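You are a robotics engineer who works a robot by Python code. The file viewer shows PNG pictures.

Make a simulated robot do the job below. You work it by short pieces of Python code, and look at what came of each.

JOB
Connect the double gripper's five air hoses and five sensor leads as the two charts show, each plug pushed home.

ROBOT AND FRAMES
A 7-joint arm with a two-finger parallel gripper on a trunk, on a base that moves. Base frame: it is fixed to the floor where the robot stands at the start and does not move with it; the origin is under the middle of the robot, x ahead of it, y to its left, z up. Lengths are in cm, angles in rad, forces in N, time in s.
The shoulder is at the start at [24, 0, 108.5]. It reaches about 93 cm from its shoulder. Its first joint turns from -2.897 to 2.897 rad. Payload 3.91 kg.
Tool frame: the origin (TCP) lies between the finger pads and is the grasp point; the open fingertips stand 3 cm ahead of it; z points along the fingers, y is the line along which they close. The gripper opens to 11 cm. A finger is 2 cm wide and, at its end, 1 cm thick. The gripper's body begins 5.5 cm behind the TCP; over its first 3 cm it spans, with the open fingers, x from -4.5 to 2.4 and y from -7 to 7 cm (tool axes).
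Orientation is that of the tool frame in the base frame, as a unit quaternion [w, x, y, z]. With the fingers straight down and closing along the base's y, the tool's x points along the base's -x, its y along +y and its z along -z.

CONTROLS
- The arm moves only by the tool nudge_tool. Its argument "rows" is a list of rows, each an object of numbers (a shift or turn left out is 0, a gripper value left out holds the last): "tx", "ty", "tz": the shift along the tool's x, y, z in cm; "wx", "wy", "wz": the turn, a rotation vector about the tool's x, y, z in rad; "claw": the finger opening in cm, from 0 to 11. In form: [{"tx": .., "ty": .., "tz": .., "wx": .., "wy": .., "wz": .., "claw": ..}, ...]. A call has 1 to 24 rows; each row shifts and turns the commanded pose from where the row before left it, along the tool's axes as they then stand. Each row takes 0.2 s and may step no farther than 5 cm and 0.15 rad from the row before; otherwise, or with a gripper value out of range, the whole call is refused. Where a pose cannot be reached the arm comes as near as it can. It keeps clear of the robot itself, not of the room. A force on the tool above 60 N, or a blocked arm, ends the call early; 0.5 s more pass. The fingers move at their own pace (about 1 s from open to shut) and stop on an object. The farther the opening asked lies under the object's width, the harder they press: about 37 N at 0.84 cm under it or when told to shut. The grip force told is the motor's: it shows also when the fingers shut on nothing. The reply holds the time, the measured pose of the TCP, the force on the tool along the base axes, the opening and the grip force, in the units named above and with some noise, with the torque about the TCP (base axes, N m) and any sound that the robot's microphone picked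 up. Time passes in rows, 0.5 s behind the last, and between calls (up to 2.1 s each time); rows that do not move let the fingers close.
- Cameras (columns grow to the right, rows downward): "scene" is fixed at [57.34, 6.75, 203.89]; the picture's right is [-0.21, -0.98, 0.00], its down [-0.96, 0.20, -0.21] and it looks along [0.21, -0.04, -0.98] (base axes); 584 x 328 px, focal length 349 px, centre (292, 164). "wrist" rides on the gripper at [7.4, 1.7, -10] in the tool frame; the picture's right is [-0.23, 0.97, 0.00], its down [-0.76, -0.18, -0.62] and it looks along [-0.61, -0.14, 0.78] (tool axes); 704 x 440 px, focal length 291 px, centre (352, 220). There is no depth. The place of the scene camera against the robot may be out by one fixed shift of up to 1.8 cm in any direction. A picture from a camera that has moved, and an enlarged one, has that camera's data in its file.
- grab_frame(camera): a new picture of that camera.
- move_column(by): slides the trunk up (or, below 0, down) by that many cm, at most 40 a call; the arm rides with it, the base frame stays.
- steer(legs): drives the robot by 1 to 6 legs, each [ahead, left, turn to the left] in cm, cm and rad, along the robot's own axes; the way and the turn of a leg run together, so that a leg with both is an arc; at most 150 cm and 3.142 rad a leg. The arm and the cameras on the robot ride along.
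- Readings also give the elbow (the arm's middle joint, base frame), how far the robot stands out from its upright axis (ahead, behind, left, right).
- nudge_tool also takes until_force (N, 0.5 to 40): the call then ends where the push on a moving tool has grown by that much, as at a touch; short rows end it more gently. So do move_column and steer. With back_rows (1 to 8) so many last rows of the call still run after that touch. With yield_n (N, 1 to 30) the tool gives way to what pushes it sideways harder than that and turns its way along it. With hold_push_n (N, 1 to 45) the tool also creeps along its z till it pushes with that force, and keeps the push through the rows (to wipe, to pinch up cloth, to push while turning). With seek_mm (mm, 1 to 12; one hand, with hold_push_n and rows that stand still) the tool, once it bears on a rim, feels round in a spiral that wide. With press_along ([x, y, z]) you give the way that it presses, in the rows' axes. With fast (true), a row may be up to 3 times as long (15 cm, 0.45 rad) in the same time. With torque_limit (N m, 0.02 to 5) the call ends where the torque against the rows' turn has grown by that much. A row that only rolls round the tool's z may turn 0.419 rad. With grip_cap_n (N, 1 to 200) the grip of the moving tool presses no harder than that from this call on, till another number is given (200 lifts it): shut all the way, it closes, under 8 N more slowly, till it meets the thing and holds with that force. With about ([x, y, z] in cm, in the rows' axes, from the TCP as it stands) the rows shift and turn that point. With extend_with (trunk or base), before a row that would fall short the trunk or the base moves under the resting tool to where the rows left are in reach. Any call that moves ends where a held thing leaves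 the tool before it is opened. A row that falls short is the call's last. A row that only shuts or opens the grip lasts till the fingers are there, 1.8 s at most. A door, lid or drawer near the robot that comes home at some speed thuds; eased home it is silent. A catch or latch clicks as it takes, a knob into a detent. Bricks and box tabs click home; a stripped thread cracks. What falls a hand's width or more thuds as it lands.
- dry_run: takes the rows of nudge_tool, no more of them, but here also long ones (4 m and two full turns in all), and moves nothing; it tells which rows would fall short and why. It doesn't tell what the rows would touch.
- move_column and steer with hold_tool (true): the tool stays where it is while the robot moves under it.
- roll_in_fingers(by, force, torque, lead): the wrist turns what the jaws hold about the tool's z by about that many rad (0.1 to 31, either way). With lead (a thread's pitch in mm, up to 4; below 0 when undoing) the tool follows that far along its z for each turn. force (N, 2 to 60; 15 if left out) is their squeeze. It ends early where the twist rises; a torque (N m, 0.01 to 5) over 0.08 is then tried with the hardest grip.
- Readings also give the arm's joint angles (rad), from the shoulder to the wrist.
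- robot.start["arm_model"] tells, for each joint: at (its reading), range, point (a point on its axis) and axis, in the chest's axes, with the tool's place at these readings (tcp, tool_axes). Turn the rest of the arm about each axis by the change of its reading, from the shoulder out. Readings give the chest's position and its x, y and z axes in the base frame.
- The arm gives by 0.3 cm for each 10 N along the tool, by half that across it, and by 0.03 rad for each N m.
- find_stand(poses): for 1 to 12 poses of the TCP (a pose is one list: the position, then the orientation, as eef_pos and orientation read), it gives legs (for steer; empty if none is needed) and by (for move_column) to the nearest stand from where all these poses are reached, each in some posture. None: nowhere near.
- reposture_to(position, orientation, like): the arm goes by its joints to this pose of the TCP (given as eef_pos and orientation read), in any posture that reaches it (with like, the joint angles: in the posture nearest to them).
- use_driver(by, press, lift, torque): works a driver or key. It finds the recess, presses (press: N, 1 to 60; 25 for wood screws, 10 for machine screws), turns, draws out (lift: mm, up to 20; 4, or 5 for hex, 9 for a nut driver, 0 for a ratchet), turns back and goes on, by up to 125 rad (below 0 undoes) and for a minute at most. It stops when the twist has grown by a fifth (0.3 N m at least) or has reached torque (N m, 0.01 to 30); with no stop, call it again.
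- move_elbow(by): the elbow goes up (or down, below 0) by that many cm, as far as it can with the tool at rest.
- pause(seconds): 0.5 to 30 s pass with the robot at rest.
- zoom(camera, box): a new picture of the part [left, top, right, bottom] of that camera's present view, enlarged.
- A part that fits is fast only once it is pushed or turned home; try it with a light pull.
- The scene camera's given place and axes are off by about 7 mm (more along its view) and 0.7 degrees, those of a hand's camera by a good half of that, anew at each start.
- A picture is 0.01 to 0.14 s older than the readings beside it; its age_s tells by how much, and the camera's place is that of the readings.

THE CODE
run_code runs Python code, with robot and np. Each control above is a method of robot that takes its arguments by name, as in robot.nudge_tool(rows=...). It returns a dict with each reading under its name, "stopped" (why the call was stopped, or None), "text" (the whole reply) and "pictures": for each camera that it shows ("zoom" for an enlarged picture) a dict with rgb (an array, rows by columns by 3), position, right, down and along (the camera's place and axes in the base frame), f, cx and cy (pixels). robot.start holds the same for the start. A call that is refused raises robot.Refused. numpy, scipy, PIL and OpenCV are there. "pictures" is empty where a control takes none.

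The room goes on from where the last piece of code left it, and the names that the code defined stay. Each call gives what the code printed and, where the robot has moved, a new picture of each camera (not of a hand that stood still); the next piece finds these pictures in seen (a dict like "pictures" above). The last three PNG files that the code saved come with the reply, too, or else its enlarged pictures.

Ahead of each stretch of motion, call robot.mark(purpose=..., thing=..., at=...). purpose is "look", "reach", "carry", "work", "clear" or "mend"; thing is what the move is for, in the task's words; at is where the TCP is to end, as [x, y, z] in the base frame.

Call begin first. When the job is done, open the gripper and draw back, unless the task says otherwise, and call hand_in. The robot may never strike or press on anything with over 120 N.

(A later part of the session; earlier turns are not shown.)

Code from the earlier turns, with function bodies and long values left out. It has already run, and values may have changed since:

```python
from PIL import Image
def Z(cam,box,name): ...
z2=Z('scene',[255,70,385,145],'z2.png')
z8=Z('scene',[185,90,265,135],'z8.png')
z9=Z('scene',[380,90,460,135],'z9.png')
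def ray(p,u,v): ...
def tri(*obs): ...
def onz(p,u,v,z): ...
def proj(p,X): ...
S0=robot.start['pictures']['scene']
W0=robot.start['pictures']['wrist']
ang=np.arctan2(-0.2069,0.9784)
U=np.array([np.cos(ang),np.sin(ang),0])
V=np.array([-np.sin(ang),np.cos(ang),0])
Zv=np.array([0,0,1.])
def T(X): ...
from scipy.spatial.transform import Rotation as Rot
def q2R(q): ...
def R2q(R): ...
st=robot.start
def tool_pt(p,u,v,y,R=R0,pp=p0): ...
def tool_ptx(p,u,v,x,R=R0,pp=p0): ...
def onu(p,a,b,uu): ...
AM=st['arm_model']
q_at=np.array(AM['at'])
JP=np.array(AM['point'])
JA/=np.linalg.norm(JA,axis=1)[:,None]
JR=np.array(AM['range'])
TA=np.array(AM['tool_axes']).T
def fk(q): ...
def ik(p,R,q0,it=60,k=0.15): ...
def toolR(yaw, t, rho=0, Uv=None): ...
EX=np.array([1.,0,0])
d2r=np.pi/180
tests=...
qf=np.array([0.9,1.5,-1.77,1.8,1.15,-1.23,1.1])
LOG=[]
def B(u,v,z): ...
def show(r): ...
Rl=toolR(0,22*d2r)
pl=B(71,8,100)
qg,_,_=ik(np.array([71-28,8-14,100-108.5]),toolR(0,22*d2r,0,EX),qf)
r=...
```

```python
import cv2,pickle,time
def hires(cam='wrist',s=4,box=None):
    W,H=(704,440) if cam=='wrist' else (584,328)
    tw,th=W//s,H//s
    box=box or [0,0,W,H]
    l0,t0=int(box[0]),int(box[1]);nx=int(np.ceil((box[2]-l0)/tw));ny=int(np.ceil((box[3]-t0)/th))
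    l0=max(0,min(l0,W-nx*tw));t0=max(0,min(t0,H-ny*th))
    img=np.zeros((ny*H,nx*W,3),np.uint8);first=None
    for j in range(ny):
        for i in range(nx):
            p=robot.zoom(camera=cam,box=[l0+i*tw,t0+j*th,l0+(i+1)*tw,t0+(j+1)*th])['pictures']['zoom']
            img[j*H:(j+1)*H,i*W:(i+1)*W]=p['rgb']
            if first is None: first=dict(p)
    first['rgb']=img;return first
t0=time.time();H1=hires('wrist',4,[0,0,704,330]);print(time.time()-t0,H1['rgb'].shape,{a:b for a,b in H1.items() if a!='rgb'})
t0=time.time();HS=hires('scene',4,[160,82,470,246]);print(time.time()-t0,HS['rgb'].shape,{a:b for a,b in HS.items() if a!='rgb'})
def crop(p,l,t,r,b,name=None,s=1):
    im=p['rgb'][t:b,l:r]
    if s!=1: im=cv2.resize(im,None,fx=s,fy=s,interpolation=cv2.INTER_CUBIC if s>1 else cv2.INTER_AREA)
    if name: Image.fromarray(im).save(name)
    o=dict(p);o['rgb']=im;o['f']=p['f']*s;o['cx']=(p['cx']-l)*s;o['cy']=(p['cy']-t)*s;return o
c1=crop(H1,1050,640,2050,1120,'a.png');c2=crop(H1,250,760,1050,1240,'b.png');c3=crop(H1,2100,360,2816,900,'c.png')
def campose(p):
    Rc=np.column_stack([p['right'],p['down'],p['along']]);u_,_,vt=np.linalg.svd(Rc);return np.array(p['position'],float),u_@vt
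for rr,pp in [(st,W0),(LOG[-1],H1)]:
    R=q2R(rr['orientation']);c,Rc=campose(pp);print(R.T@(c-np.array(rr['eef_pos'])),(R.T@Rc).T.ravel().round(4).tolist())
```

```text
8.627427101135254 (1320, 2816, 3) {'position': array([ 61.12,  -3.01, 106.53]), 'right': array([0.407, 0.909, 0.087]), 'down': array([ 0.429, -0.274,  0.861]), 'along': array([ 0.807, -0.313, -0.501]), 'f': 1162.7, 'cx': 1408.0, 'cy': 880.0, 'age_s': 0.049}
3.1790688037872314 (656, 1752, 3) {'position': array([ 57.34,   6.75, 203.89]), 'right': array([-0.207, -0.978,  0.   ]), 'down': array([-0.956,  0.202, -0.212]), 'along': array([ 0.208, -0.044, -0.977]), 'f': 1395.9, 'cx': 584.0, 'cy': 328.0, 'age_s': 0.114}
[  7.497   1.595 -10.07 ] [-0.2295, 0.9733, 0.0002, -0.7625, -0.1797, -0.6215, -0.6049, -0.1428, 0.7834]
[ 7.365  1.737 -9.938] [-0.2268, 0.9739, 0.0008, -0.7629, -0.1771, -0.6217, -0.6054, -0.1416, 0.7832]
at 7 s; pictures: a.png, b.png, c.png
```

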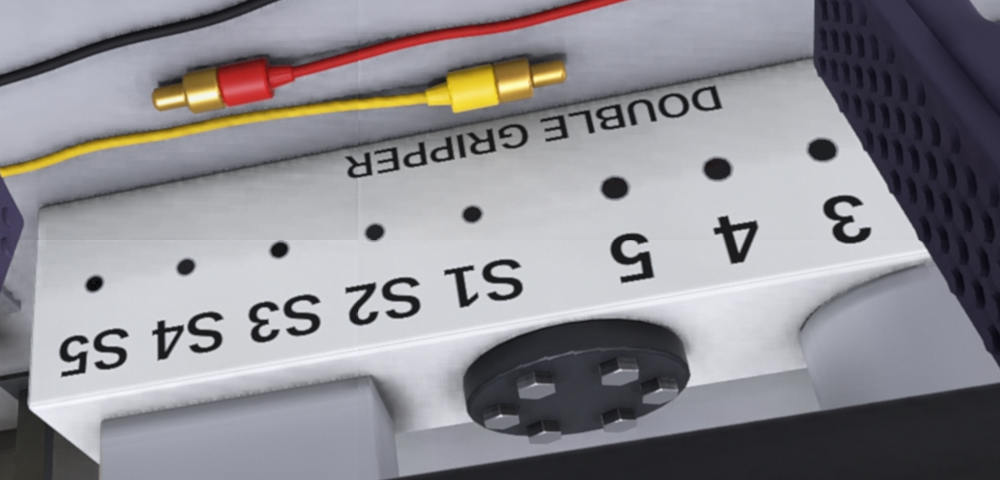

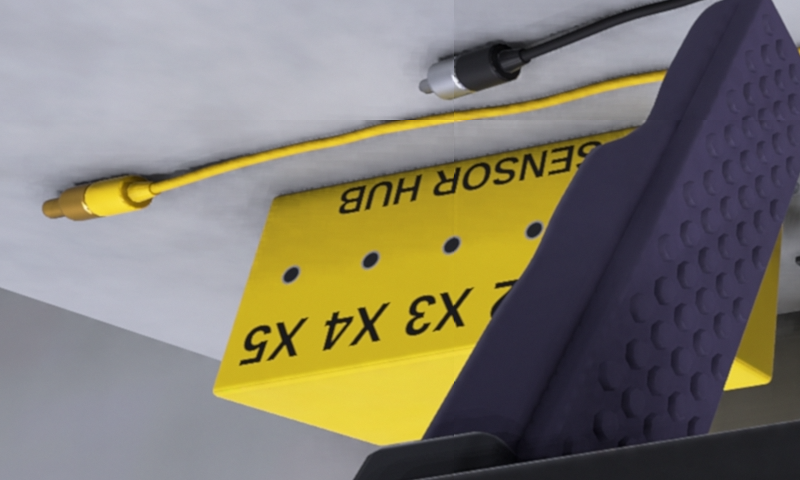

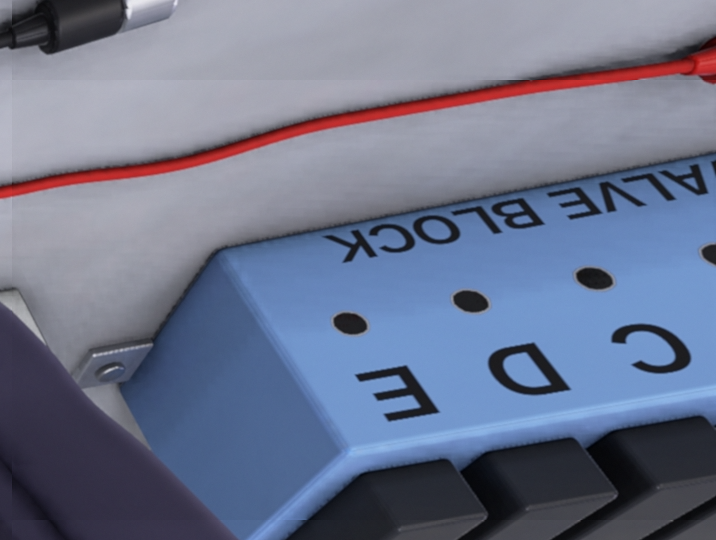

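```python
from scipy.spatial.transform import Slerp
from scipy.interpolate import CubicSpline,PchipInterpolator
class St: pass
G=St();G.last=LOG[-1];G.cmd=(pl.copy(),Rl.copy());G.claw=11.0
def meas(r=None):
    r=r or G.last;return np.array(r['eef_pos'],float),q2R(r['orientation'])
def mkrows(poses,start=None):
    p,R=start or G.cmd;rows=[]
    for pp,RR,c in poses:
        d=R.T@(pp-p);w=Rot.from_matrix(R.T@RR).as_rotvec()
        row=dict(tx=d[0],ty=d[1],tz=d[2],wx=w[0],wy=w[1],wz=w[2])
        if c is not None: row['claw']=c
        rows.append({k:float(round(v,5)) for k,v in row.items()});p,R=pp,RR
    return rows
def send(poses,quiet=False,**kw):
    rows=mkrows(poses)
    r=robot.nudge_tool(rows=rows,**kw);G.last=r
    if r['stopped'] or 'hold_push_n' in kw or 'yield_n' in kw: G.cmd=meas(r)
    else: G.cmd=(poses[-1][0].copy(),poses[-1][1].copy())
    for p_ in poses:
        if p_[2] is not None: G.claw=p_[2]
    if not quiet:
        show(r);pm,Rm=meas(r);print('   err to aim (uvz)',T(pm-poses[-1][0]),'rot',T(Rot.from_matrix(Rm@poses[-1][1].T).as_rotvec()))
    else: LOG.append(r)
    return r
def plan(wps,claw=None,vmax=4.2,wmax=0.135,ease=True,start=None,nmin=2):
    """wps: list of (p,R); smooth path through them, eased at both ends"""
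    p0_,R0_=start or G.cmd
    P=np.array([p0_]+[w[0] for w in wps]);Rs=Rot.from_matrix([R0_]+[w[1] for w in wps])
    seg=[max(np.linalg.norm(P[i+1]-P[i])/vmax,(Rs[i].inv()*Rs[i+1]).magnitude()/wmax,1e-3) for i in range(len(P)-1)]
    s=np.r_[0,np.cumsum(seg)];cp=PchipInterpolator(s,P);sl=Slerp(s,Rs)
    ss=np.linspace(0,s[-1],400);PP=cp(ss);RR=sl(ss)
    dl=np.maximum(np.linalg.norm(np.diff(PP,axis=0),axis=1)/vmax,(RR[:-1].inv()*RR[1:]).magnitude()/wmax)+1e-9
    L=np.r_[0,np.cumsum(dl)]
    n=max(nmin,int(np.ceil(L[-1]+(1.2 if ease else 0))))
    wgt=np.ones(n)
    if ease and n>2: wgt[0]=0.5;wgt[-1]=0.35
    if ease and n>5: wgt[-2]=0.8
    while L[-1]/wgt.sum()>1.05: wgt=np.insert(wgt,len(wgt)//2,1)
    fr=np.cumsum(wgt)/wgt.sum();si=np.clip(np.interp(fr*L[-1],L,ss),0,s[-1])
    return [(cp(x),sl(x).as_matrix(),claw) for x in si]
def go(wps,claw=None,vmax=4.2,wmax=0.135,check=True,ease=True,**kw):
    ps=plan(wps,claw,vmax,wmax,ease)
    assert len(ps)<=24,len(ps)
    if check:
        d=robot.dry_run(rows=mkrows(ps));G.dry=d
        if 'short' in d['text'] and 'no row' not in d['text'].lower() and 'none' not in d['text'].lower(): print('DRY:',d['text']);return None
    return send(ps,**kw)
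TILT=20*d2r
ps=plan([(B(79,-6,94),toolR(-35*d2r,TILT))],claw=6.0)
d=robot.dry_run(rows=mkrows(ps));print(len(ps),d)
```

```text
6 {'stopped': None, 'text': 'every row is in reach', 'every row is in reach': '', 'pictures': {}}
at 7 s; pictures: scene, wrist
```

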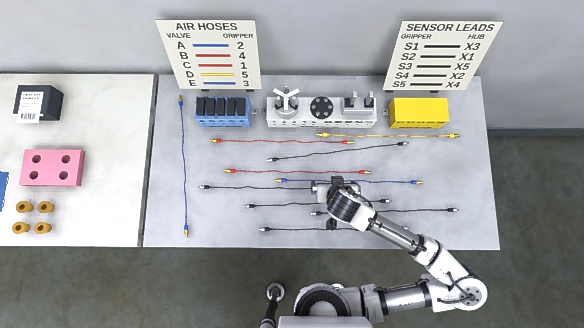

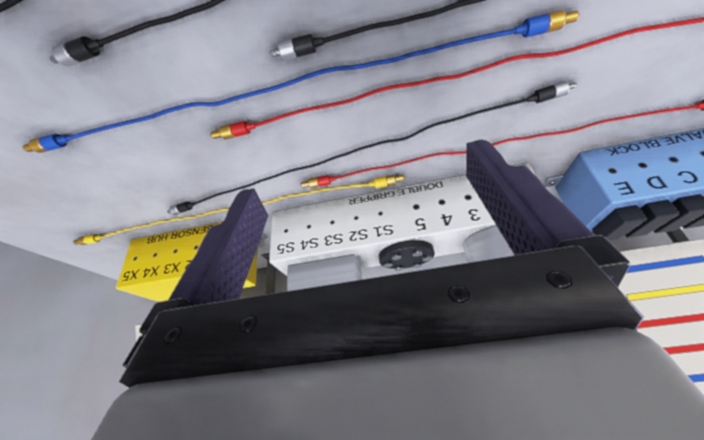

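```python
def go(wps,claw=None,vmax=4.2,wmax=0.135,check=True,ease=True,**kw):
    ps=plan(wps,claw,vmax,wmax,ease)
    assert len(ps)<=24,len(ps)
    if check:
        d=robot.dry_run(rows=mkrows(ps));G.dry=d
        if 'every row is in reach' not in d['text']: raise RuntimeError('DRY: '+d['text'])
    return send(ps,**kw)
def mark(purpose,thing,p): robot.mark(purpose=purpose,thing=thing,at=[float(round(x,2)) for x in p])
VIEWS=[dict(H=H1,r=LOG[-1],cmd=G.cmd)]
def view(s=4,box=[0,0,704,330]):
    H=hires('wrist',s,box);VIEWS.append(dict(H=H,r=G.last,cmd=G.cmd));return H
mark('reach','first sensor lead, right plug',B(88.8,-21,84.5))
r=go([(B(79,-6,94),toolR(-30*d2r,TILT))],claw=7.0)
H2=view()
crop(H2,0,0,2816,1320,'a.png',0.5);
```

```text
t=8.4 uvz [78.979 -5.897 93.88 ] F [0.2, 0.9, -0.7] w 7.0 ff 0.0 q [ 1.52  1.59 -1.45  2.2   1.34 -1.52  1.2 ] stop: None
   | joints allow a turn about the tool's z of: [1.92, -4.189]
   err to aim (uvz) [-0.021  0.103 -0.12 ] rot [ 0.003  0.002 -0.003]
at 8 s; pictures: scene, wrist, a.png
```

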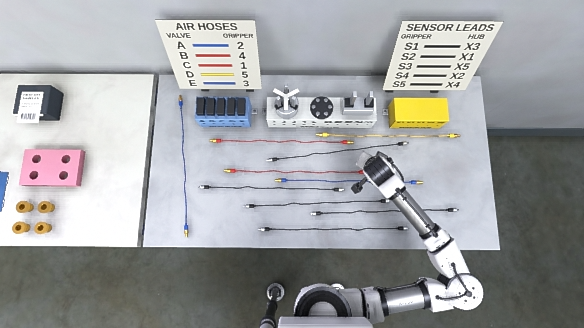

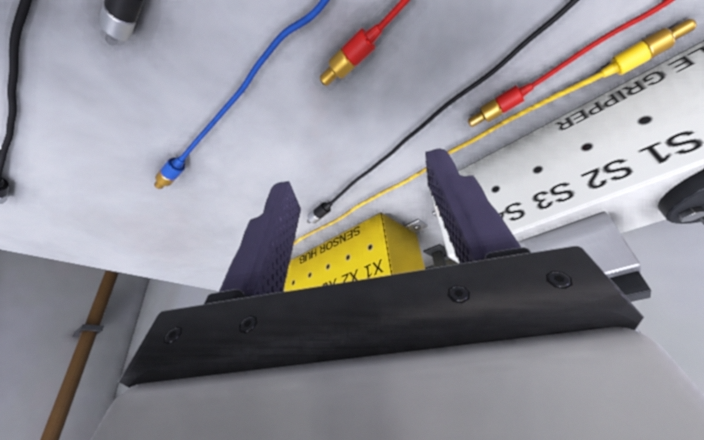

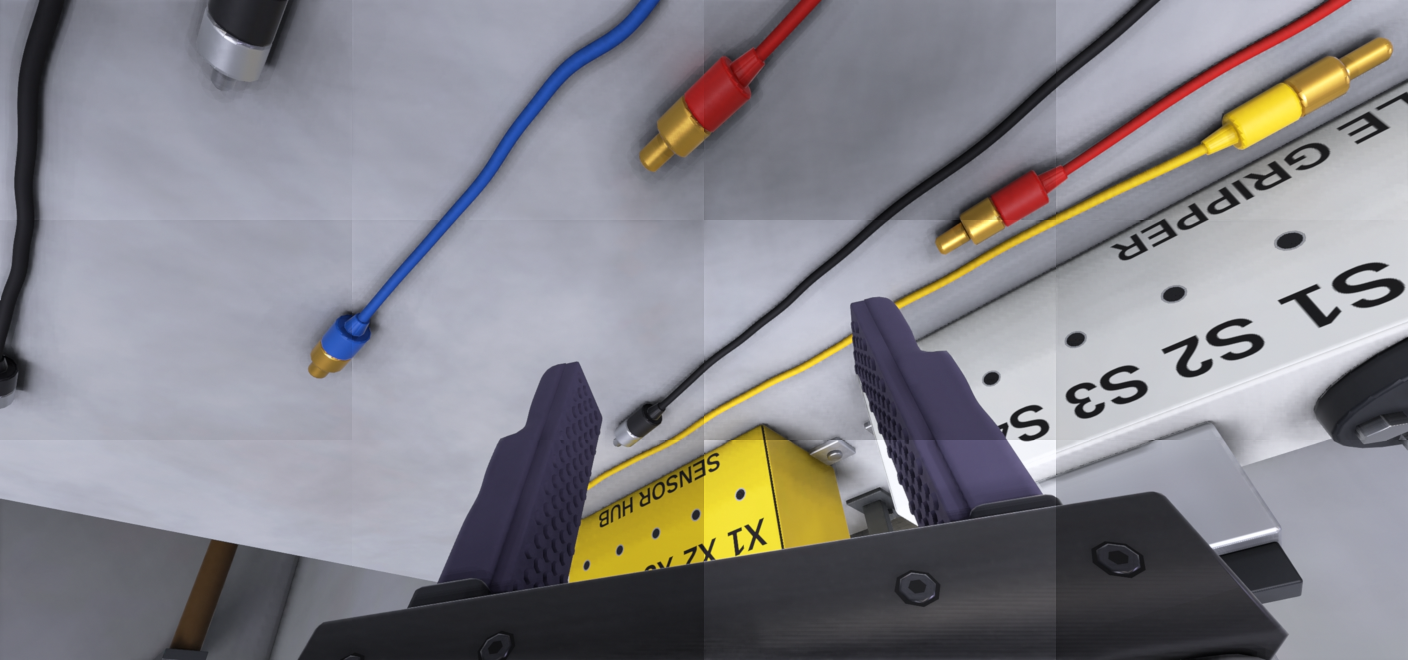

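```python
def blob(p,u,v,rad=30,frac=0.5):
    im=p['rgb'].astype(float);h,w=im.shape[:2];u=int(u);v=int(v)
    l,t,r,b=max(0,u-rad),max(0,v-rad),min(w,u+rad),min(h,v+rad)
    g=cv2.GaussianBlur(im[t:b,l:r].max(2),(0,0),0.8)
    bg=np.median(g);lo=np.percentile(g,1);th=lo+(bg-lo)*frac
    n,lab,stats,cen=cv2.connectedComponentsWithStats((g<th).astype(np.uint8))
    best=None
    for i in range(1,n):
        x,y,ww,hh,a=stats[i]
        if a<20 or x==0 or y==0 or x+ww==r-l or y+hh==b-t: continue
        dd=np.hypot(cen[i][0]+l-u,cen[i][1]+t-v)
        if best is None or dd<best[0]: best=(dd,i)
    if best is None: return None
    m=(lab==best[1]).astype(np.uint8)
    cs,_=cv2.findContours(m,cv2.RETR_EXTERNAL,cv2.CHAIN_APPROX_NONE);m=cv2.drawContours(np.zeros_like(m),cs,-1,1,-1)
    ys,xs=np.nonzero(m)
    return np.array([xs.mean()+l+0.5,ys.mean()+t+0.5]),len(xs)
OBS=[]  # (view index, name, uv)
def addobs(vi,d,rad=30):
    for n,(u,v) in d.items():
        o=blob(VIEWS[vi]['H'],u,v,rad)
        print(vi,n,o)
        if o is not None: OBS.append((vi,n,o[0]))
addobs(0,{'S5':(1144,924),'S4':(1236,906),'S3':(1329,889),'S2':(1424,872),'S1':(1522,854),'5':(1664,827),'4':(1767,808),'3':(1872,789),'X5':(541,1034),'X4':(620,1020),'X3':(701,1004),'E':(2450,683),'D':(2570,661),'C':(2694,638)})
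addobs(1,{'S1':(2580,480),'S2':(2348,587),'S3':(2152,679),'S4':(1982,757)},40)
addobs(1,{'X1':(1480,988),'X2':(1392,1030),'X3':(1312,1067),'X4':(1240,1100),'X5':(1174,1131)},18)
SH={}
for n,a in {'1':(z2,92,237),'2':(z2,135,237),'3':(z2,178,237),'4':(z2,221,238),'5':(z2,264,238),'S1':(z2,326,238),'S2':(z2,369,238),'S3':(z2,412,239),'S4':(z2,455,239),'S5':(z2,498,239),
  'A':(z8,140,246),'B':(z8,211,246),'C':(z8,283,247),'D':(z8,355,247),'E':(z8,426,248),'X1':(z9,132,255),'X2':(z9,204,255),'X3':(z9,276,256),'X4':(z9,348,256),'X5':(z9,420,257)}.items():
    o=blob(a[0],a[1],a[2],9 if a[0] is z2 else 13)
    uv=o[0] if o else np.array(a[1:])+0.5
    SH[n]=np.array([(uv[0]-a[0]['cx'])/a[0]['f'],(uv[1]-a[0]['cy'])/a[0]['f']]);print(n,o,T(onz(a[0],*uv,85)))
A_=np.hstack([crop(H1,900,720,1140,900,None,3)['rgb'],crop(H1,1830,530,2070,710,None,3)['rgb']]);Image.fromarray(cv2.convertScaleAbs(A_,alpha=1.5)).save('a.png')
A_=np.hstack([crop(H2,1030,700,1270,880,None,3)['rgb'],crop(H2,1660,570,1900,750,None,3)['rgb']]);Image.fromarray(cv2.convertScaleAbs(A_,alpha=1.5)).save('b.png')
```

```text
0 S5 (array([1144.505,  923.932]), 206)
0 S4 (array([1236.,  907.]), 218)
0 S3 (array([1329.441,  889.864]), 220)
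0 S2 (array([1424.877,  872.201]), 231)
0 S1 (array([1522.283,  854.275]), 240)
0 5 (array([1664.977,  828.051]), 472)
0 4 (array([1767.523,  809.075]), 487)
0 3 (array([1872.377,  789.996]), 506)
0 X5 (array([ 541.111, 1034.843]), 175)
0 X4 (array([ 620.697, 1020.124]), 178)
0 X3 (array([ 701.797, 1005.22 ]), 182)
0 E (array([2450.213,  683.688]), 581)
0 D (array([2570.689,  661.495]), 608)
0 C (array([2694.353,  638.621]), 619)
1 S1 (array([2579.766,  481.413]), 1325)
1 S2 (array([2347.888,  588.455]), 1028)
1 S3 (array([2151.343,  679.157]), 811)
1 S4 (array([1982.658,  757.057]), 645)
1 X1 (array([1480.769,  988.86 ]), 286)
1 X2 (array([1391.951, 1029.78 ]), 257)
1 X3 (array([1311.943, 1066.929]), 219)
1 X4 (array([1239.438, 1100.349]), 192)
1 X5 (array([1173.413, 1130.91 ]), 161)
1 (array([ 92., 237.]), 30) [95.095 24.805 85.   ]
2 (array([135.14, 237.46]), 25) [95.055 21.278 85.   ]
3 (array([178. , 237.5]), 26) [95.052 17.775 85.   ]
4 (array([221. , 237.9]), 30) [95.018 14.26  85.   ]
5 (array([264.052, 238.155]), 29) [94.996 10.742 85.   ]
S1 None [94.966  5.638 85.   ]
S2 None [94.966  2.124 85.   ]
S3 None [94.88  -1.387 85.   ]
S4 None [94.88  -4.901 85.   ]
S5 None [94.88  -8.415 85.   ]
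A (array([140.133, 246.095]), 79) [95.257 49.883 85.   ]
B (array([211.54 , 246.553]), 75) [95.233 46.378 85.   ]
C (array([282.994, 247.068]), 81) [95.207 42.871 85.   ]
D (array([354.473, 247.407]), 75) [95.189 39.364 85.   ]
E (array([425.951, 247.805]), 82) [95.169 35.857 85.   ]
X1 (array([133., 255.]), 46) [ 94.798 -19.475  85.   ]
X2 (array([204.892, 255.48 ]), 51) [ 94.774 -22.998  85.   ]
X3 (array([276.922, 255.967]), 45) [ 94.749 -26.527  85.   ]
X4 (array([348.99 , 256.459]), 49) [ 94.723 -30.057  85.   ]
X5 (array([421.065, 256.935]), 46) [ 94.699 -33.588  85.   ]
at 8 s; pictures: a.png, b.png
```

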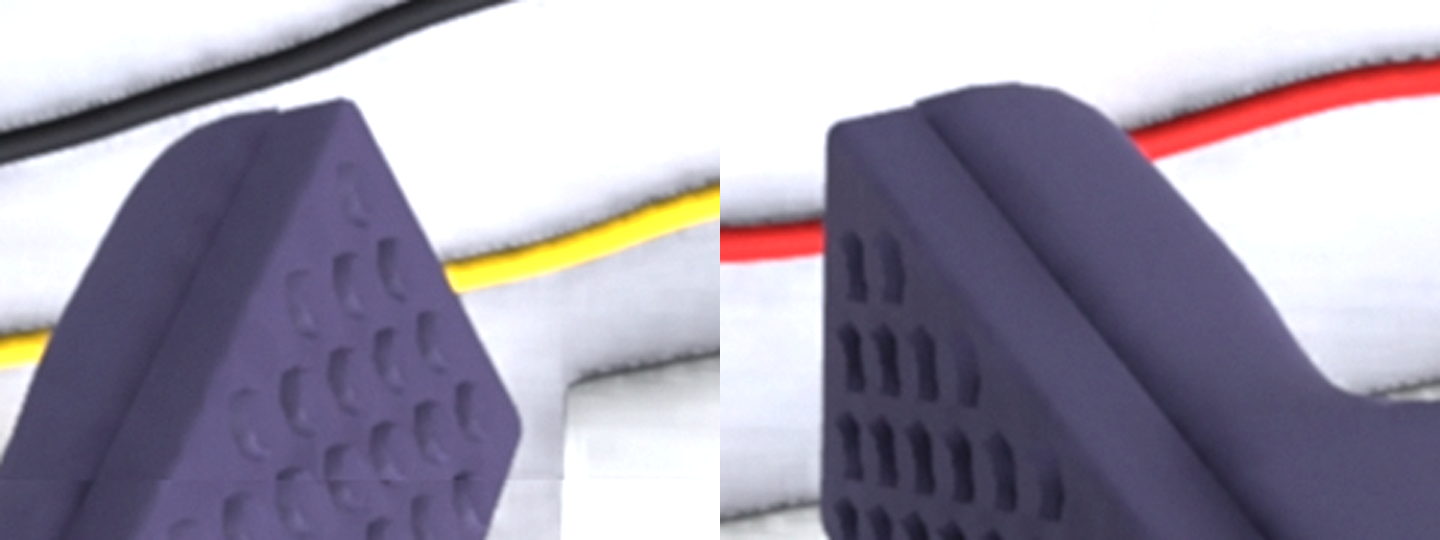

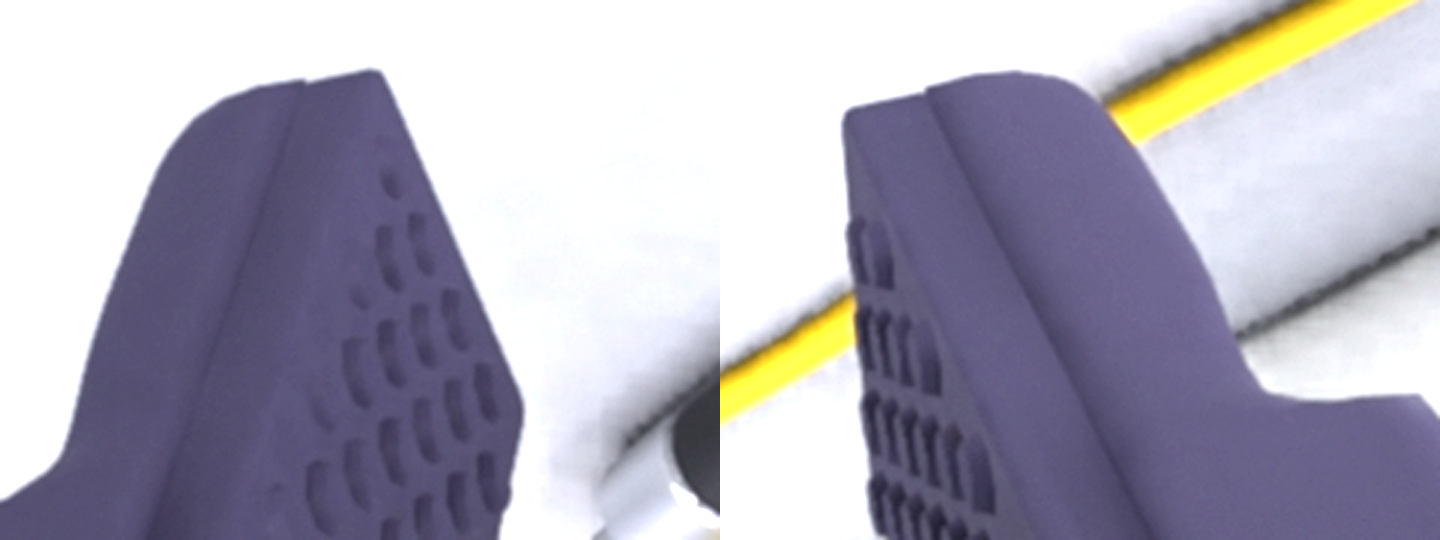

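```python
from scipy.optimize import least_squares
MC=np.array([7.40,1.73,-10.0]);MR=np.column_stack([[-0.2276,0.9738,0.0],[-0.7629,-0.1783,-0.6215],[-0.6052,-0.1415,0.7834]]);u_,_,vt=np.linalg.svd(MR);MR=u_@vt
def toolpose(H):
    c,Rc=campose(H);R=Rc@MR.T;return c-R@MC,R
for v_ in VIEWS:
    p,R=toolpose(v_['H']);pm,Rm=meas(v_['r']);print('cam-derived minus reading',p-pm,Rot.from_matrix(R@Rm.T).as_rotvec(),' minus cmd',p-v_['cmd'][0],Rot.from_matrix(R@v_['cmd'][1].T).as_rotvec())
FO=[(11,-1,'n',(1017,752)),(11,-1,'f',(1074.3,860)),(11,1,'n',(1866,570.7)),(11,1,'f',(1864.3,706)),(11,-1,'k',(992.7,756)),(11,1,'k',(1895.3,564)),
    (7,-1,'n',(1157,722.3)),(7,-1,'f',(1205.3,835)),(7,1,'n',(1700.7,606.7)),(7,-1,'k',(1131.7,726.3)),(7,1,'k',(1728.7,599.3))]
HV={'A':('v',0),'B':('v',-3.5),'C':('v',-7),'D':('v',-10.5),'E':('v',-14),'1':('g',0),'2':('g',-3.5),'3':('g',-7),'4':('g',-10.5),'5':('g',-14)}
for i in range(5): HV['S%d'%(i+1)]=('s',-3.5*i);HV['X%d'%(i+1)]=('x',-3.5*i)
def holes_from(x):
    a=ang+x[0];Uv=np.array([np.cos(a),np.sin(a),0]);Vv=np.cross(Zv,Uv)
    org={'v':x[1:4],'g':x[4:7],'s':x[7:10],'x':x[10:13]}
    return {n:B(*org[b])+Vv*o*x[13] for n,(b,o) in HV.items()},Uv
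def resid(x,parts=False):
    dc=x[0:3];dR=Rot.from_rotvec(x[3:6]).as_matrix();fs=x[6];xn,zt,e,xk,zk,k=x[7:13];hs,Uv=holes_from(x[13:27]);sc=x[27:33];pv=x[33:].reshape(-1,6)
    Cm=MC+dc;Rm=dR@MR;r1=[];r2=[];r3=[]
    for vi,n,uv in OBS:
        H=VIEWS[vi]['H'];p,R=VIEWS[vi]['tp'];p=p+pv[vi,:3];R=Rot.from_rotvec(pv[vi,3:]).as_matrix()@R
        d=Rm.T@(R.T@(hs[n]-p)-Cm)
        r1+=list((np.array([H['cx'],H['cy']])+fs*H['f']*d[:2]/d[2]-uv)*1162.7/H['f']/0.6)
    for w,s,kind,uv in FO:
        X={'n':(xn,s*(w/2+e),zt),'f':(-xn,s*(w/2+e),zt),'k':(xk,s*(w/2+k),zk)}[kind]
        d=Rm.T@(np.array(X)-Cm);r2+=list((np.array([1408,880])+fs*1162.7*d[:2]/d[2]-uv)/1.0)
    c,Rc=campose(S0);c=c+sc[:3];Rc=Rot.from_rotvec(sc[3:]).as_matrix()@Rc
    for n,m in SH.items():
        d=Rc.T@(hs[n]-c);r3+=list((d[:2]/d[2]-m)*2000/(1.0 if n[0]=='S' else 0.5))
    h=x[13:27]
    oo=[hs[n]@Uv for n in ('A','1','S1','X1')]
    pr=list(dc/0.4)+list(x[3:6]/0.007)+[(fs-1)/0.001,(zt-3)/0.1,e/0.1,(h[13]-1)/0.002,(h[3]-h[6])/0.05,(h[6]-h[9])/0.02,(h[9]-h[12])/0.05,(oo[0]-oo[1])/0.2,(oo[1]-oo[2])/0.01,(oo[2]-oo[3])/0.2]+list(sc[:3]/1.5)+list(sc[3:]/0.012)+list((pv/np.array([0.02]*3+[0.0005]*3)).ravel())
    if parts: return r1,r2,r3,pr
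    return np.r_[r1,r2,r3,pr]
def calib(x0=None):
    global XC,HOLE,UU,CM,RM,SCP
    for v_ in VIEWS: v_['tp']=toolpose(v_['H'])
    if x0 is None: x0=np.r_[np.zeros(6),1,0.95,3,0,0.95,3,0.3,0,95,49.9,85,95,24.8,85,95,5.7,85,95,-19.5,85,1,np.zeros(6)]
    x0=np.r_[x0[:33],np.zeros(6*len(VIEWS))]
    s=least_squares(resid,x0,x_scale='jac');XC=s.x;sd=np.sqrt(np.diag(np.linalg.inv(s.jac.T@s.jac)))
    print('rms',[float(np.sqrt(np.mean(np.square(a)))) for a in resid(XC,True)])
    print('mount',XC[:3],'+-',sd[:3],'rot',XC[3:6],'+-',sd[3:6],'f',XC[6]);print('finger',XC[7:13]);print('holes',XC[13:27],'\n +-',sd[13:27]);print('scene',XC[27:33]);print('views',XC[33:].reshape(-1,6))
    HOLE,UU=holes_from(XC[13:27]);CM=MC+XC[:3];RM=Rot.from_rotvec(XC[3:6]).as_matrix()@MR
    c,Rc=campose(S0);SCP=(c+XC[27:30],Rot.from_rotvec(XC[30:33]).as_matrix()@Rc)
calib()
```

```text
cam-derived minus reading [ 0.057 -0.008 -0.041] [-0.001  0.     0.   ]  minus cmd [ 0.018 -0.005  0.009] [0.003 0.001 0.001]
cam-derived minus reading [ 0.14  -0.139  0.01 ] [-0.001 -0.001  0.003]  minus cmd [ 0.141 -0.034 -0.11 ] [ 0.002 -0.    -0.   ]
rms [0.36413890597144444, 0.37119175305168456, 0.26629376826882273, 0.8614375556458687]
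mount [ 0.62  -0.361 -0.437] +- [0.042 0.024 0.095] rot [-0.007 -0.005 -0.001] +- [0.001 0.002 0.001] f 1.000707944411693
finger [0.96  2.985 0.085 0.993 2.952 0.422]
holes [ -0.009  95.703  52.103  85.858  95.458  27.015  85.878  95.283   7.929  85.886  95.017 -17.142  85.933   1.003] 
 +- [0.002 0.121 0.086 0.117 0.094 0.05  0.11  0.08  0.04  0.107 0.077 0.065 0.108 0.002]
scene [ 0.499  1.8    0.618  0.003 -0.003 -0.002]
views [[ 0.02  -0.029  0.024 -0.    -0.     0.   ]
 [-0.02   0.028 -0.024  0.001  0.    -0.   ]]
at 8 s; pictures: none, as the robot has not moved
```

```python
def fix(H):
    o=dict(H)
    if np.linalg.norm(np.array(H['position'])-S0['position'])<0.5: c,Rc=SCP
    else:
        p,R=toolpose(H);c=p+R@CM;Rc=R@RM
    o.update(position=c,right=Rc[:,0],down=Rc[:,1],along=Rc[:,2]);return o
def zoomat(cam,X,half,ref=None):
    ref=ref or robot.grab_frame(camera=cam)['pictures'][cam]
    u,v=proj(fix(ref),X);W,H=(704,440) if cam=='wrist' else (584,328);hh=half*H/W
    u=np.clip(u,half,W-half);v=np.clip(v,hh,H-hh)
    return fix(robot.zoom(camera=cam,box=[float(u-half),float(v-hh),float(u+half),float(v+hh)])['pictures']['zoom'])
HSf=fix(HS)
def ortho(p,c,z,half=(4,2),res=0.02,a=None):
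    a=-V if a is None else a;b=np.cross(a,Zv)   # right=a, down=b
    xs=np.arange(-half[0],half[0],res)+res/2;ys=np.arange(-half[1],half[1],res)+res/2
    X=np.array([c[0],c[1],z])+xs[None,:,None]*a+ys[:,None,None]*b
    d=X-p['position'];w=d@p['along']
    mu=p['cx']+p['f']*(d@p['right'])/w-0.5;mv=p['cy']+p['f']*(d@p['down'])/w-0.5
    return cv2.remap(p['rgb'],mu.astype(np.float32),mv.astype(np.float32),cv2.INTER_CUBIC)
for n,X in [('k',onz(HSf,*proj(HS,B(66.18,33.27,82.2)),83.1)),('h',onz(HSf,*proj(HS,B(78.72,40.23,82.2)),83.1))]:
    zz=zoomat('scene',X,40);im=ortho(zz,X,83.1,(4,1.5),0.01).copy()
    for k in range(0,801,50): cv2.line(im,(k,0),(k,20 if k%100==0 else 10),(255,0,0),1)
    Image.fromarray(im).save(n+'.png');print(T(X))
F1,F2=fix(H1),fix(H2)
def onface(p,a,b,n='S1'):
    o,d=ray(p,a,b);return o+d*((HOLE[n]-o)@UU)/(d@UU)
print('bottom edges',T(onface(F1,1050+400,640+130)),T(onface(F1,1050+42,640+208)),T(onface(F2,1530,849,'X1')),T(onface(F1,250+275,760+197,'X1')),T(onface(F1,2100+222,360+250,'A')))
print('top edges',T(onface(F1,1050+30,640+405)),T(onface(F1,250+214,760+392,'X1')),T(onface(F1,2100+348,360+452,'A')))
crop(H2,1150,750,1450,950,'a.png',3);
```

```text
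[66.598 35.528 83.1  ]
[79.14  42.467 83.1  ]
bottom edges [95.264  5.848 81.667] [95.134 -8.33  82.053] [ 95.039 -14.701  82.328] [ 94.869 -33.213  82.038] [95.555 35.998 82.051]
top edges [95.133 -8.421 90.214] [ 94.87  -33.169  90.288] [95.553 35.857 90.256]
at 8 s; pictures: k.png, h.png, a.png
```

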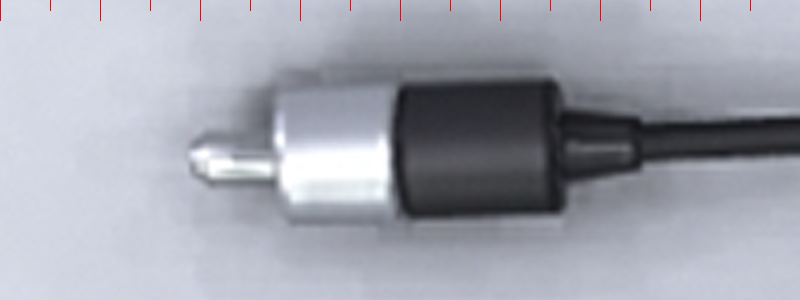

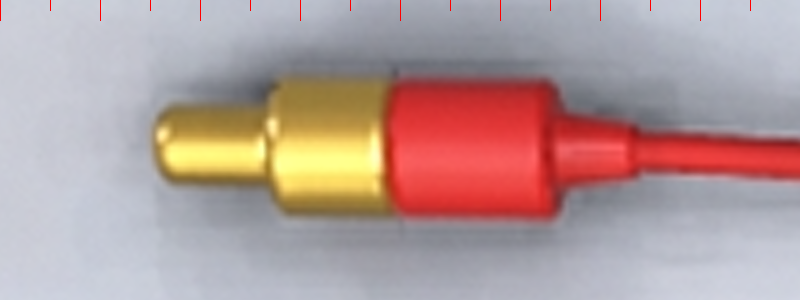

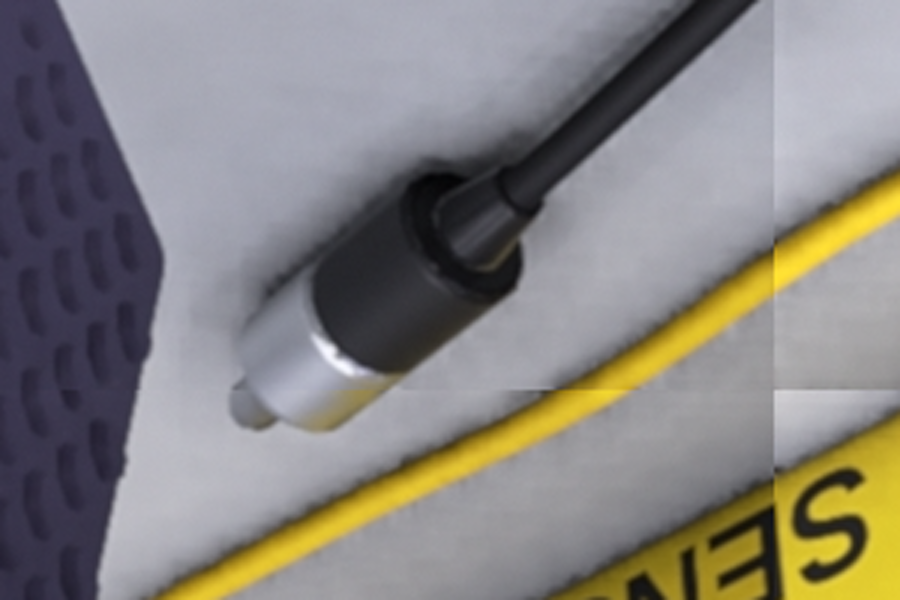

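```python
from scipy.ndimage import map_coordinates
from scipy.optimize import minimize
PIN={'k':(0.9,0.275),'h':(1.2,0.40)}
def projN(p,X):
    d=X-p['position'];w=d@p['along'];return np.stack([p['cx']+p['f']*(d@p['right'])/w,p['cy']+p['f']*(d@p['down'])/w],-1)
def segs(kind):
    Lp,rp=PIN[kind];return [(0,Lp-0.15,rp,rp),(-2.8,0,0.7,0.7),(-3.6,-2.8,0.28,0.4)]
def hidden(X,cam,o,a,kind):
    # is X hidden by the main cylinder (or relief)?
    ts=np.linspace(0.06,5,40);d=cam-X;d/=np.linalg.norm(d,axis=1)[:,None]
    Q=X[:,None,:]+ts[None,:,None]*d[:,None,:]-o;s=Q@a;r=np.linalg.norm(Q-s[...,None]*a,axis=-1)
    h=((s>-2.76)&(s<-0.04)&(r<0.67))|((s>-3.56)&(s<=-2.76)&(r<0.26+0.11*(s+3.6)/0.8))
    return h.any(1)
def contour(cam,o,a,kind):
    """points, tangents and weights of the plug's outline; o = centre of the collar's front face"""
    m=cam-(o-1.4*a);e1=m-(m@a)*a;dist=np.linalg.norm(e1);e1/=dist;e2=np.cross(a,e1)
    P=[];Tn=[];Wt=[];Lp,rp=PIN[kind]
    for (s0,s1,r0,r1),n,w in zip(segs(kind),(6,18,5),(0.7,1,0.7)):
        for f in np.linspace(0.1,0.9,n):
            s=s0+(s1-s0)*f;r=r0+(r1-r0)*f;c=r/dist;sn=np.sqrt(1-c*c)
            for sg in (1,-1): P.append(o+s*a+r*(c*e1+sg*sn*e2));Tn.append(a);Wt.append(w)
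    behind=(m@a)<0
    def arc(s,r,a0,a1,n,w):
        for th in np.linspace(a0,a1,n)*d2r:
            P.append(o+s*a+r*(np.cos(th)*e1+np.sin(th)*e2));Tn.append(-np.sin(th)*e1+np.cos(th)*e2);Wt.append(w)
    arc(-1.2,0.69,-70,70,15,1.5)
    if behind:
        arc(-0.04,0.67,-70,70,13,1);arc(-2.76,0.67,105,255,13,0.7);arc(-2.76,0.67,-70,70,11,0.5);arc(Lp-0.1,rp-0.06,-70,70,7,0.8);arc(-3.6,0.27,-70,70,5,0.5)
    else:
        arc(-0.04,0.67,105,255,13,0.8);arc(-2.76,0.67,-70,70,13,1);arc(Lp-0.06,rp-0.1,110,250,7,0.8)
    P=np.array(P);return P,np.array(Tn),np.array(Wt)
def gradimg(p,X,sig_cm):
    sc=p['f']/((X-p['position'])@p['along']);u,v=proj(p,X);R_=int(5*sc);h,w=p['rgb'].shape[:2]
    l,t,r,b=max(0,int(u)-R_),max(0,int(v)-R_),min(w,int(u)+R_),min(h,int(v)+R_)
    im=np.sqrt(p['rgb'][t:b,l:r].astype(np.float32));im=cv2.GaussianBlur(im,(0,0),max(0.6,sig_cm*sc))
    k=max(0.6,sig_cm*sc)
    return (np.gradient(im,axis=1)*k,np.gradient(im,axis=0)*k,l,t)
def score(p,g,o,a,kind,vis):
    P,Tn,Wt=contour(p['position'],o,a,kind)
    if len(vis)!=len(P): vis=~hidden(P,p['position'],o,a,kind)
    uv=projN(p,P);tt=projN(p,P+0.01*Tn)-uv;tt/=np.linalg.norm(tt,axis=1)[:,None]+1e-12
    co=[uv[:,1]-g[3]-0.5,uv[:,0]-g[2]-0.5];s=0
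    for c in range(3):
        gx=map_coordinates(g[0][...,c],co,order=1);gy=map_coordinates(g[1][...,c],co,order=1);s=s+(gx*tt[:,1]-gy*tt[:,0])**2
    return (np.tanh(np.sqrt(s)/1.5)*Wt*vis).sum()/Wt.sum()
def axis(yaw,pitch=0): return (U*np.cos(yaw)+V*np.sin(yaw))*np.cos(pitch)+Zv*np.sin(pitch)
def fitplug(pics,o,yaw,kind,free='xyw',pitch=0,sigs=(0.12,0.06,0.03),grid=0.0,mask=None):
    x=np.r_[o,yaw,pitch];idx=[i for i,c in enumerate('xyzwp') if c in free];scl=np.array([1,1,1,0.5,0.5])
    def pose(x):
        a=axis(x[3],x[4]);return x[:3]+1.4*a,a
    x[:3]=o-1.4*axis(yaw,pitch)
    for si,sg in enumerate(sigs):
        gs=[gradimg(p,x[:3],sg) for p in pics];oo,aa=pose(x);vs=[]
        for p in pics:
            P=contour(p['position'],oo,aa,kind)[0];v=~hidden(P,p['position'],oo,aa,kind)
            if mask is not None: v&=~mask(p,P)
            vs.append(v)
        def f(y):
            xx=x.copy();xx[idx]+=y*scl[idx];oo,aa=pose(xx);return -sum(score(p,g,oo,aa,kind,v) for p,g,v in zip(pics,gs,vs))
        y0=np.zeros(len(idx))
        if si==0 and grid>0:
            c=[np.r_[dx,dy,np.zeros(len(idx)-2)] for dx in np.arange(-grid,grid+.01,0.15) for dy in np.arange(-grid,grid+.01,0.15)];y0=min(c,key=f)
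        s=minimize(f,y0,method='Nelder-Mead',options=dict(initial_simplex=np.vstack([y0,y0+np.eye(len(idx))*sg*1.2]),xatol=0.003,fatol=1e-4))
        x[idx]+=s.x*scl[idx]
    oo,aa=pose(x);return oo,x[3],x[4],-s.fun/len(pics)
def overlay(p,o,a,kind,size=440,span=3.2,extra=None):
    X=o-1.2*a;sc=p['f']/((X-p['position'])@p['along']);u,v=proj(p,X);k=size/(2*span*sc)
    M=np.array([[k,0,size/2-k*(u-0.5)-0.5],[0,k,size/2-k*(v-0.5)-0.5]]);im=cv2.warpAffine(p['rgb'],M,(size,size),flags=cv2.INTER_CUBIC)
    P=contour(p['position'],o,a,kind)[0];P=P[~hidden(P,p['position'],o,a,kind)]
    for q in (projN(p,P)-[u,v])*k+size/2-0.5: cv2.circle(im,(int(round(q[0]*16)),int(round(q[1]*16))),20,(0,255,0),-1,cv2.LINE_AA,4)
    if extra is not None:
        for q in (projN(p,np.array(extra))-[u,v])*k+size/2-0.5: cv2.circle(im,(int(round(q[0]*16)),int(round(q[1]*16))),28,(255,0,255),-1,cv2.LINE_AA,4)
    return im
def save(ims,name): Image.fromarray(np.hstack(ims)).save(name)
def s2t(u,v,z=82.8): return onz(HSf,*proj(HS,B(u,v,82.2)),z)
t0=time.time();ims=[]
for n,(u,v,yw,kind) in dict(k1R=(88.84,-21.83,-83,'k'),r2R=(78.23,-7.17,-90,'h'),r1R=(89.26,-1.5,-90,'h'),blR=(74.48,-25.5,-90,'h'),yL=(92.05,7.31,90,'h')).items():
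    o=s2t(u,v)+1.2*axis(yw*d2r)
    o,y_,_,sc=fitplug([HSf],o,yw*d2r,kind,grid=0.3);print(n,'scene',T(o),y_/d2r,sc)
    o2,y2,_,sc=fitplug([F1,F2],o,y_,kind,'xyzw',grid=0.3);print(n,'wrist',T(o2),y2/d2r,sc)
    o3,y3,p3,sc=fitplug([F1,F2,HSf],o2,y2,kind,'xyzwp');print(n,'all',T(o3),y3/d2r,p3/d2r,sc)
    if n in('k1R','r2R','r1R'): save([overlay(p,o3,axis(y3,p3),kind) for p in (HSf,F1,F2)],n+'.png')
print(time.time()-t0)
```

```text
k1R scene [ 89.202 -20.561  82.8  ] -82.7232397306901 0.651444191181401
k1R wrist [ 89.386 -20.866  82.376] -84.60384560389552 0.5118866752540432
k1R all [ 89.242 -20.691  82.536] -83.91513080760198 0.9617911647771474 0.5497170620238053
r2R scene [78.528 -6.09  82.8  ] -91.24263178019696 0.6106452219662291
r2R wrist [78.793 -6.308 82.245] -90.57390960905364 0.5673829391644216
r2R all [78.639 -6.238 82.451] -91.98154419922047 1.4755735861710426 0.5360827486140117
r1R scene [89.549 -0.427 82.8  ] -91.0831026304022 0.6055718614724597
r1R wrist [90.059 -0.572 82.205] -89.69664822339881 0.524369491713895
r1R all [89.736 -0.464 82.241] -89.1343412358636 -5.738746754376833 0.5324293105066348
blR scene [ 74.8   -24.168  82.8  ] -91.10449075603019 0.5972235565725424
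blR wrist [ 74.959 -24.74   82.272] -91.44921893529401 0.5596202242899966
blR all [ 74.805 -24.351  82.563] -91.79920812740419 1.5873441626222098 0.5043466299991273
yL scene [92.449 10.743 82.8  ] 90.10442772292878 0.622457382005209
yL wrist [92.776 10.805 82.378] 89.64464050716279 0.5542761858945197
yL all [92.534 10.779 82.589] 92.33188174048225 2.82314978282748 0.5551706973429312
40.21303153038025
at 8 s; pictures: k1R.png, r2R.png, r1R.png
```

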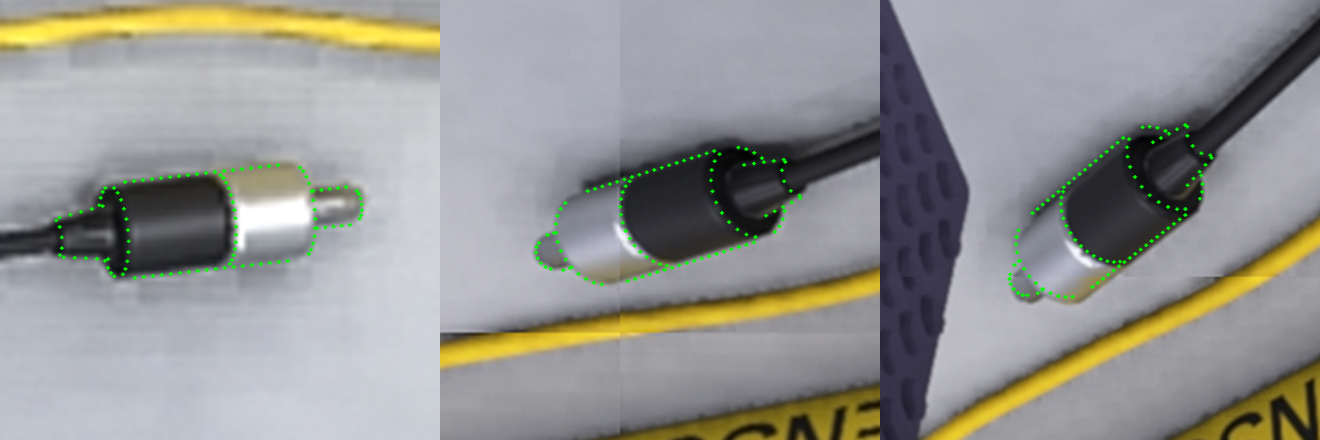

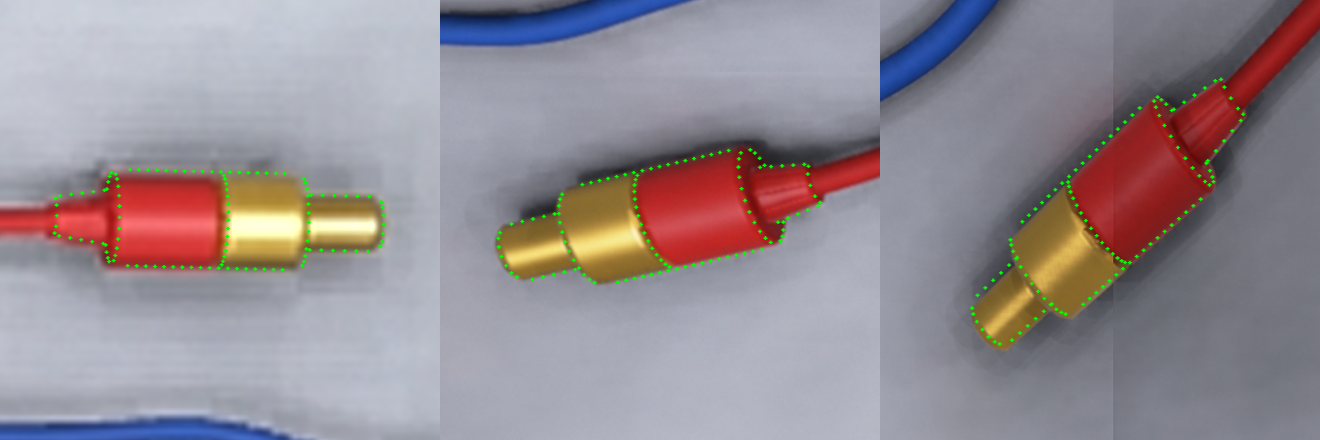

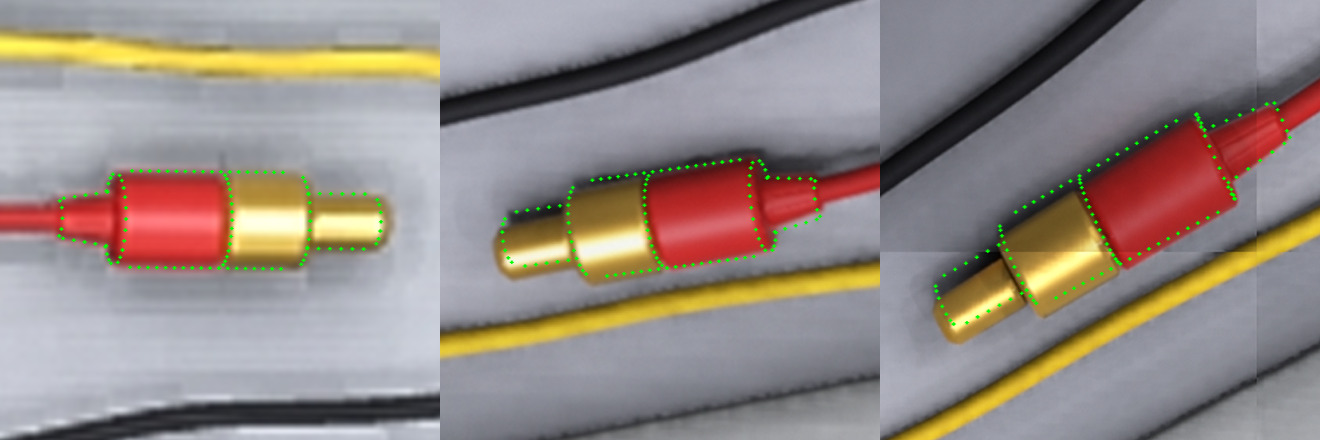

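```python
pT,RT=toolpose(H2)
zz=zoomat('scene',pT-RT[:,2]*8,48)
im=cv2.resize(zz['rgb'],None,fx=2,fy=2,interpolation=cv2.INTER_CUBIC)
def drawbox(im,p,pT,RT,lo,hi,col,s=2):
    import itertools
    cs=list(itertools.product(*zip(lo,hi)))
    for a in cs:
        for b in cs:
            if sum(i!=j for i,j in zip(a,b))==1:
                q=projN(p,np.array([pT+RT@a,pT+RT@b]))*s;cv2.line(im,tuple(map(int,q[0])),tuple(map(int,q[1])),col,1,cv2.LINE_AA)
drawbox(im,zz,pT,RT,(-4.5,-5.3,-8.5),(2.4,5.3,-5.5),(0,255,0))
Image.fromarray(im).save('a.png')
```

```text
at 8 s; pictures: a.png
```

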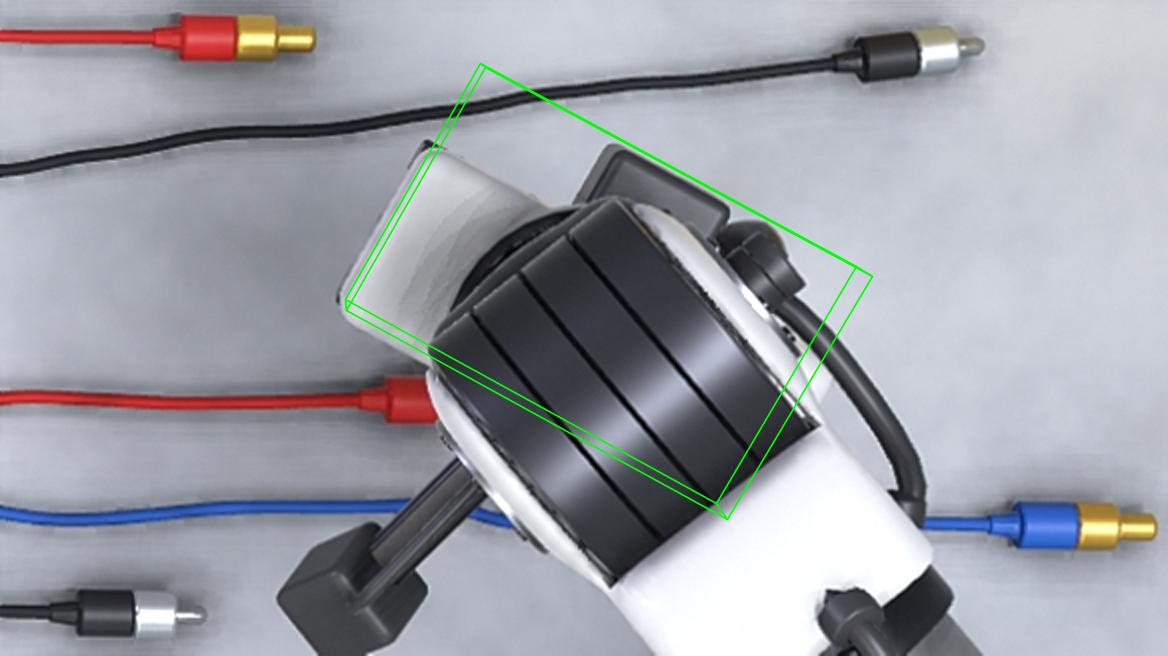

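```python
BACK=1.45;DOWN=0.25
def grasp_pose(o,yaw,t=None,rho=0,back=None,down=None):
    t=TILT if t is None else t;R=toolR(yaw,t,rho);a=axis(yaw)
    dn=-Rot.from_rotvec(a*rho).apply(Zv)
    tip=o-(BACK if back is None else back)*a+(DOWN if down is None else down)*dn
    return tip-3.0*R[:,2],R
o=B(89.25,-20.7,82.5);yw=-83.5*d2r
pg,Rg=grasp_pose(o,yw)
mark('reach','first sensor lead, right plug',pg)
r=go([(pg-4.0*Rg[:,2],Rg)],claw=3.2)
H3=view();F3=fix(H3)
crop(H3,0,0,2816,1320,'a.png',0.5);
```

```text
t=10.7 uvz [ 88.921 -16.756  88.77 ] F [-0.7, -0.2, 0.7] w 3.18 ff 0.0 q [ 1.23  1.57 -1.58  1.6   1.23 -1.64  1.81] stop: None
   | joints allow a turn about the tool's z of: [1.396, -4.712]
   err to aim (uvz) [ 0.106  0.125 -0.058] rot [ 0.003 -0.005 -0.   ]
at 11 s; pictures: scene, wrist, a.png
```

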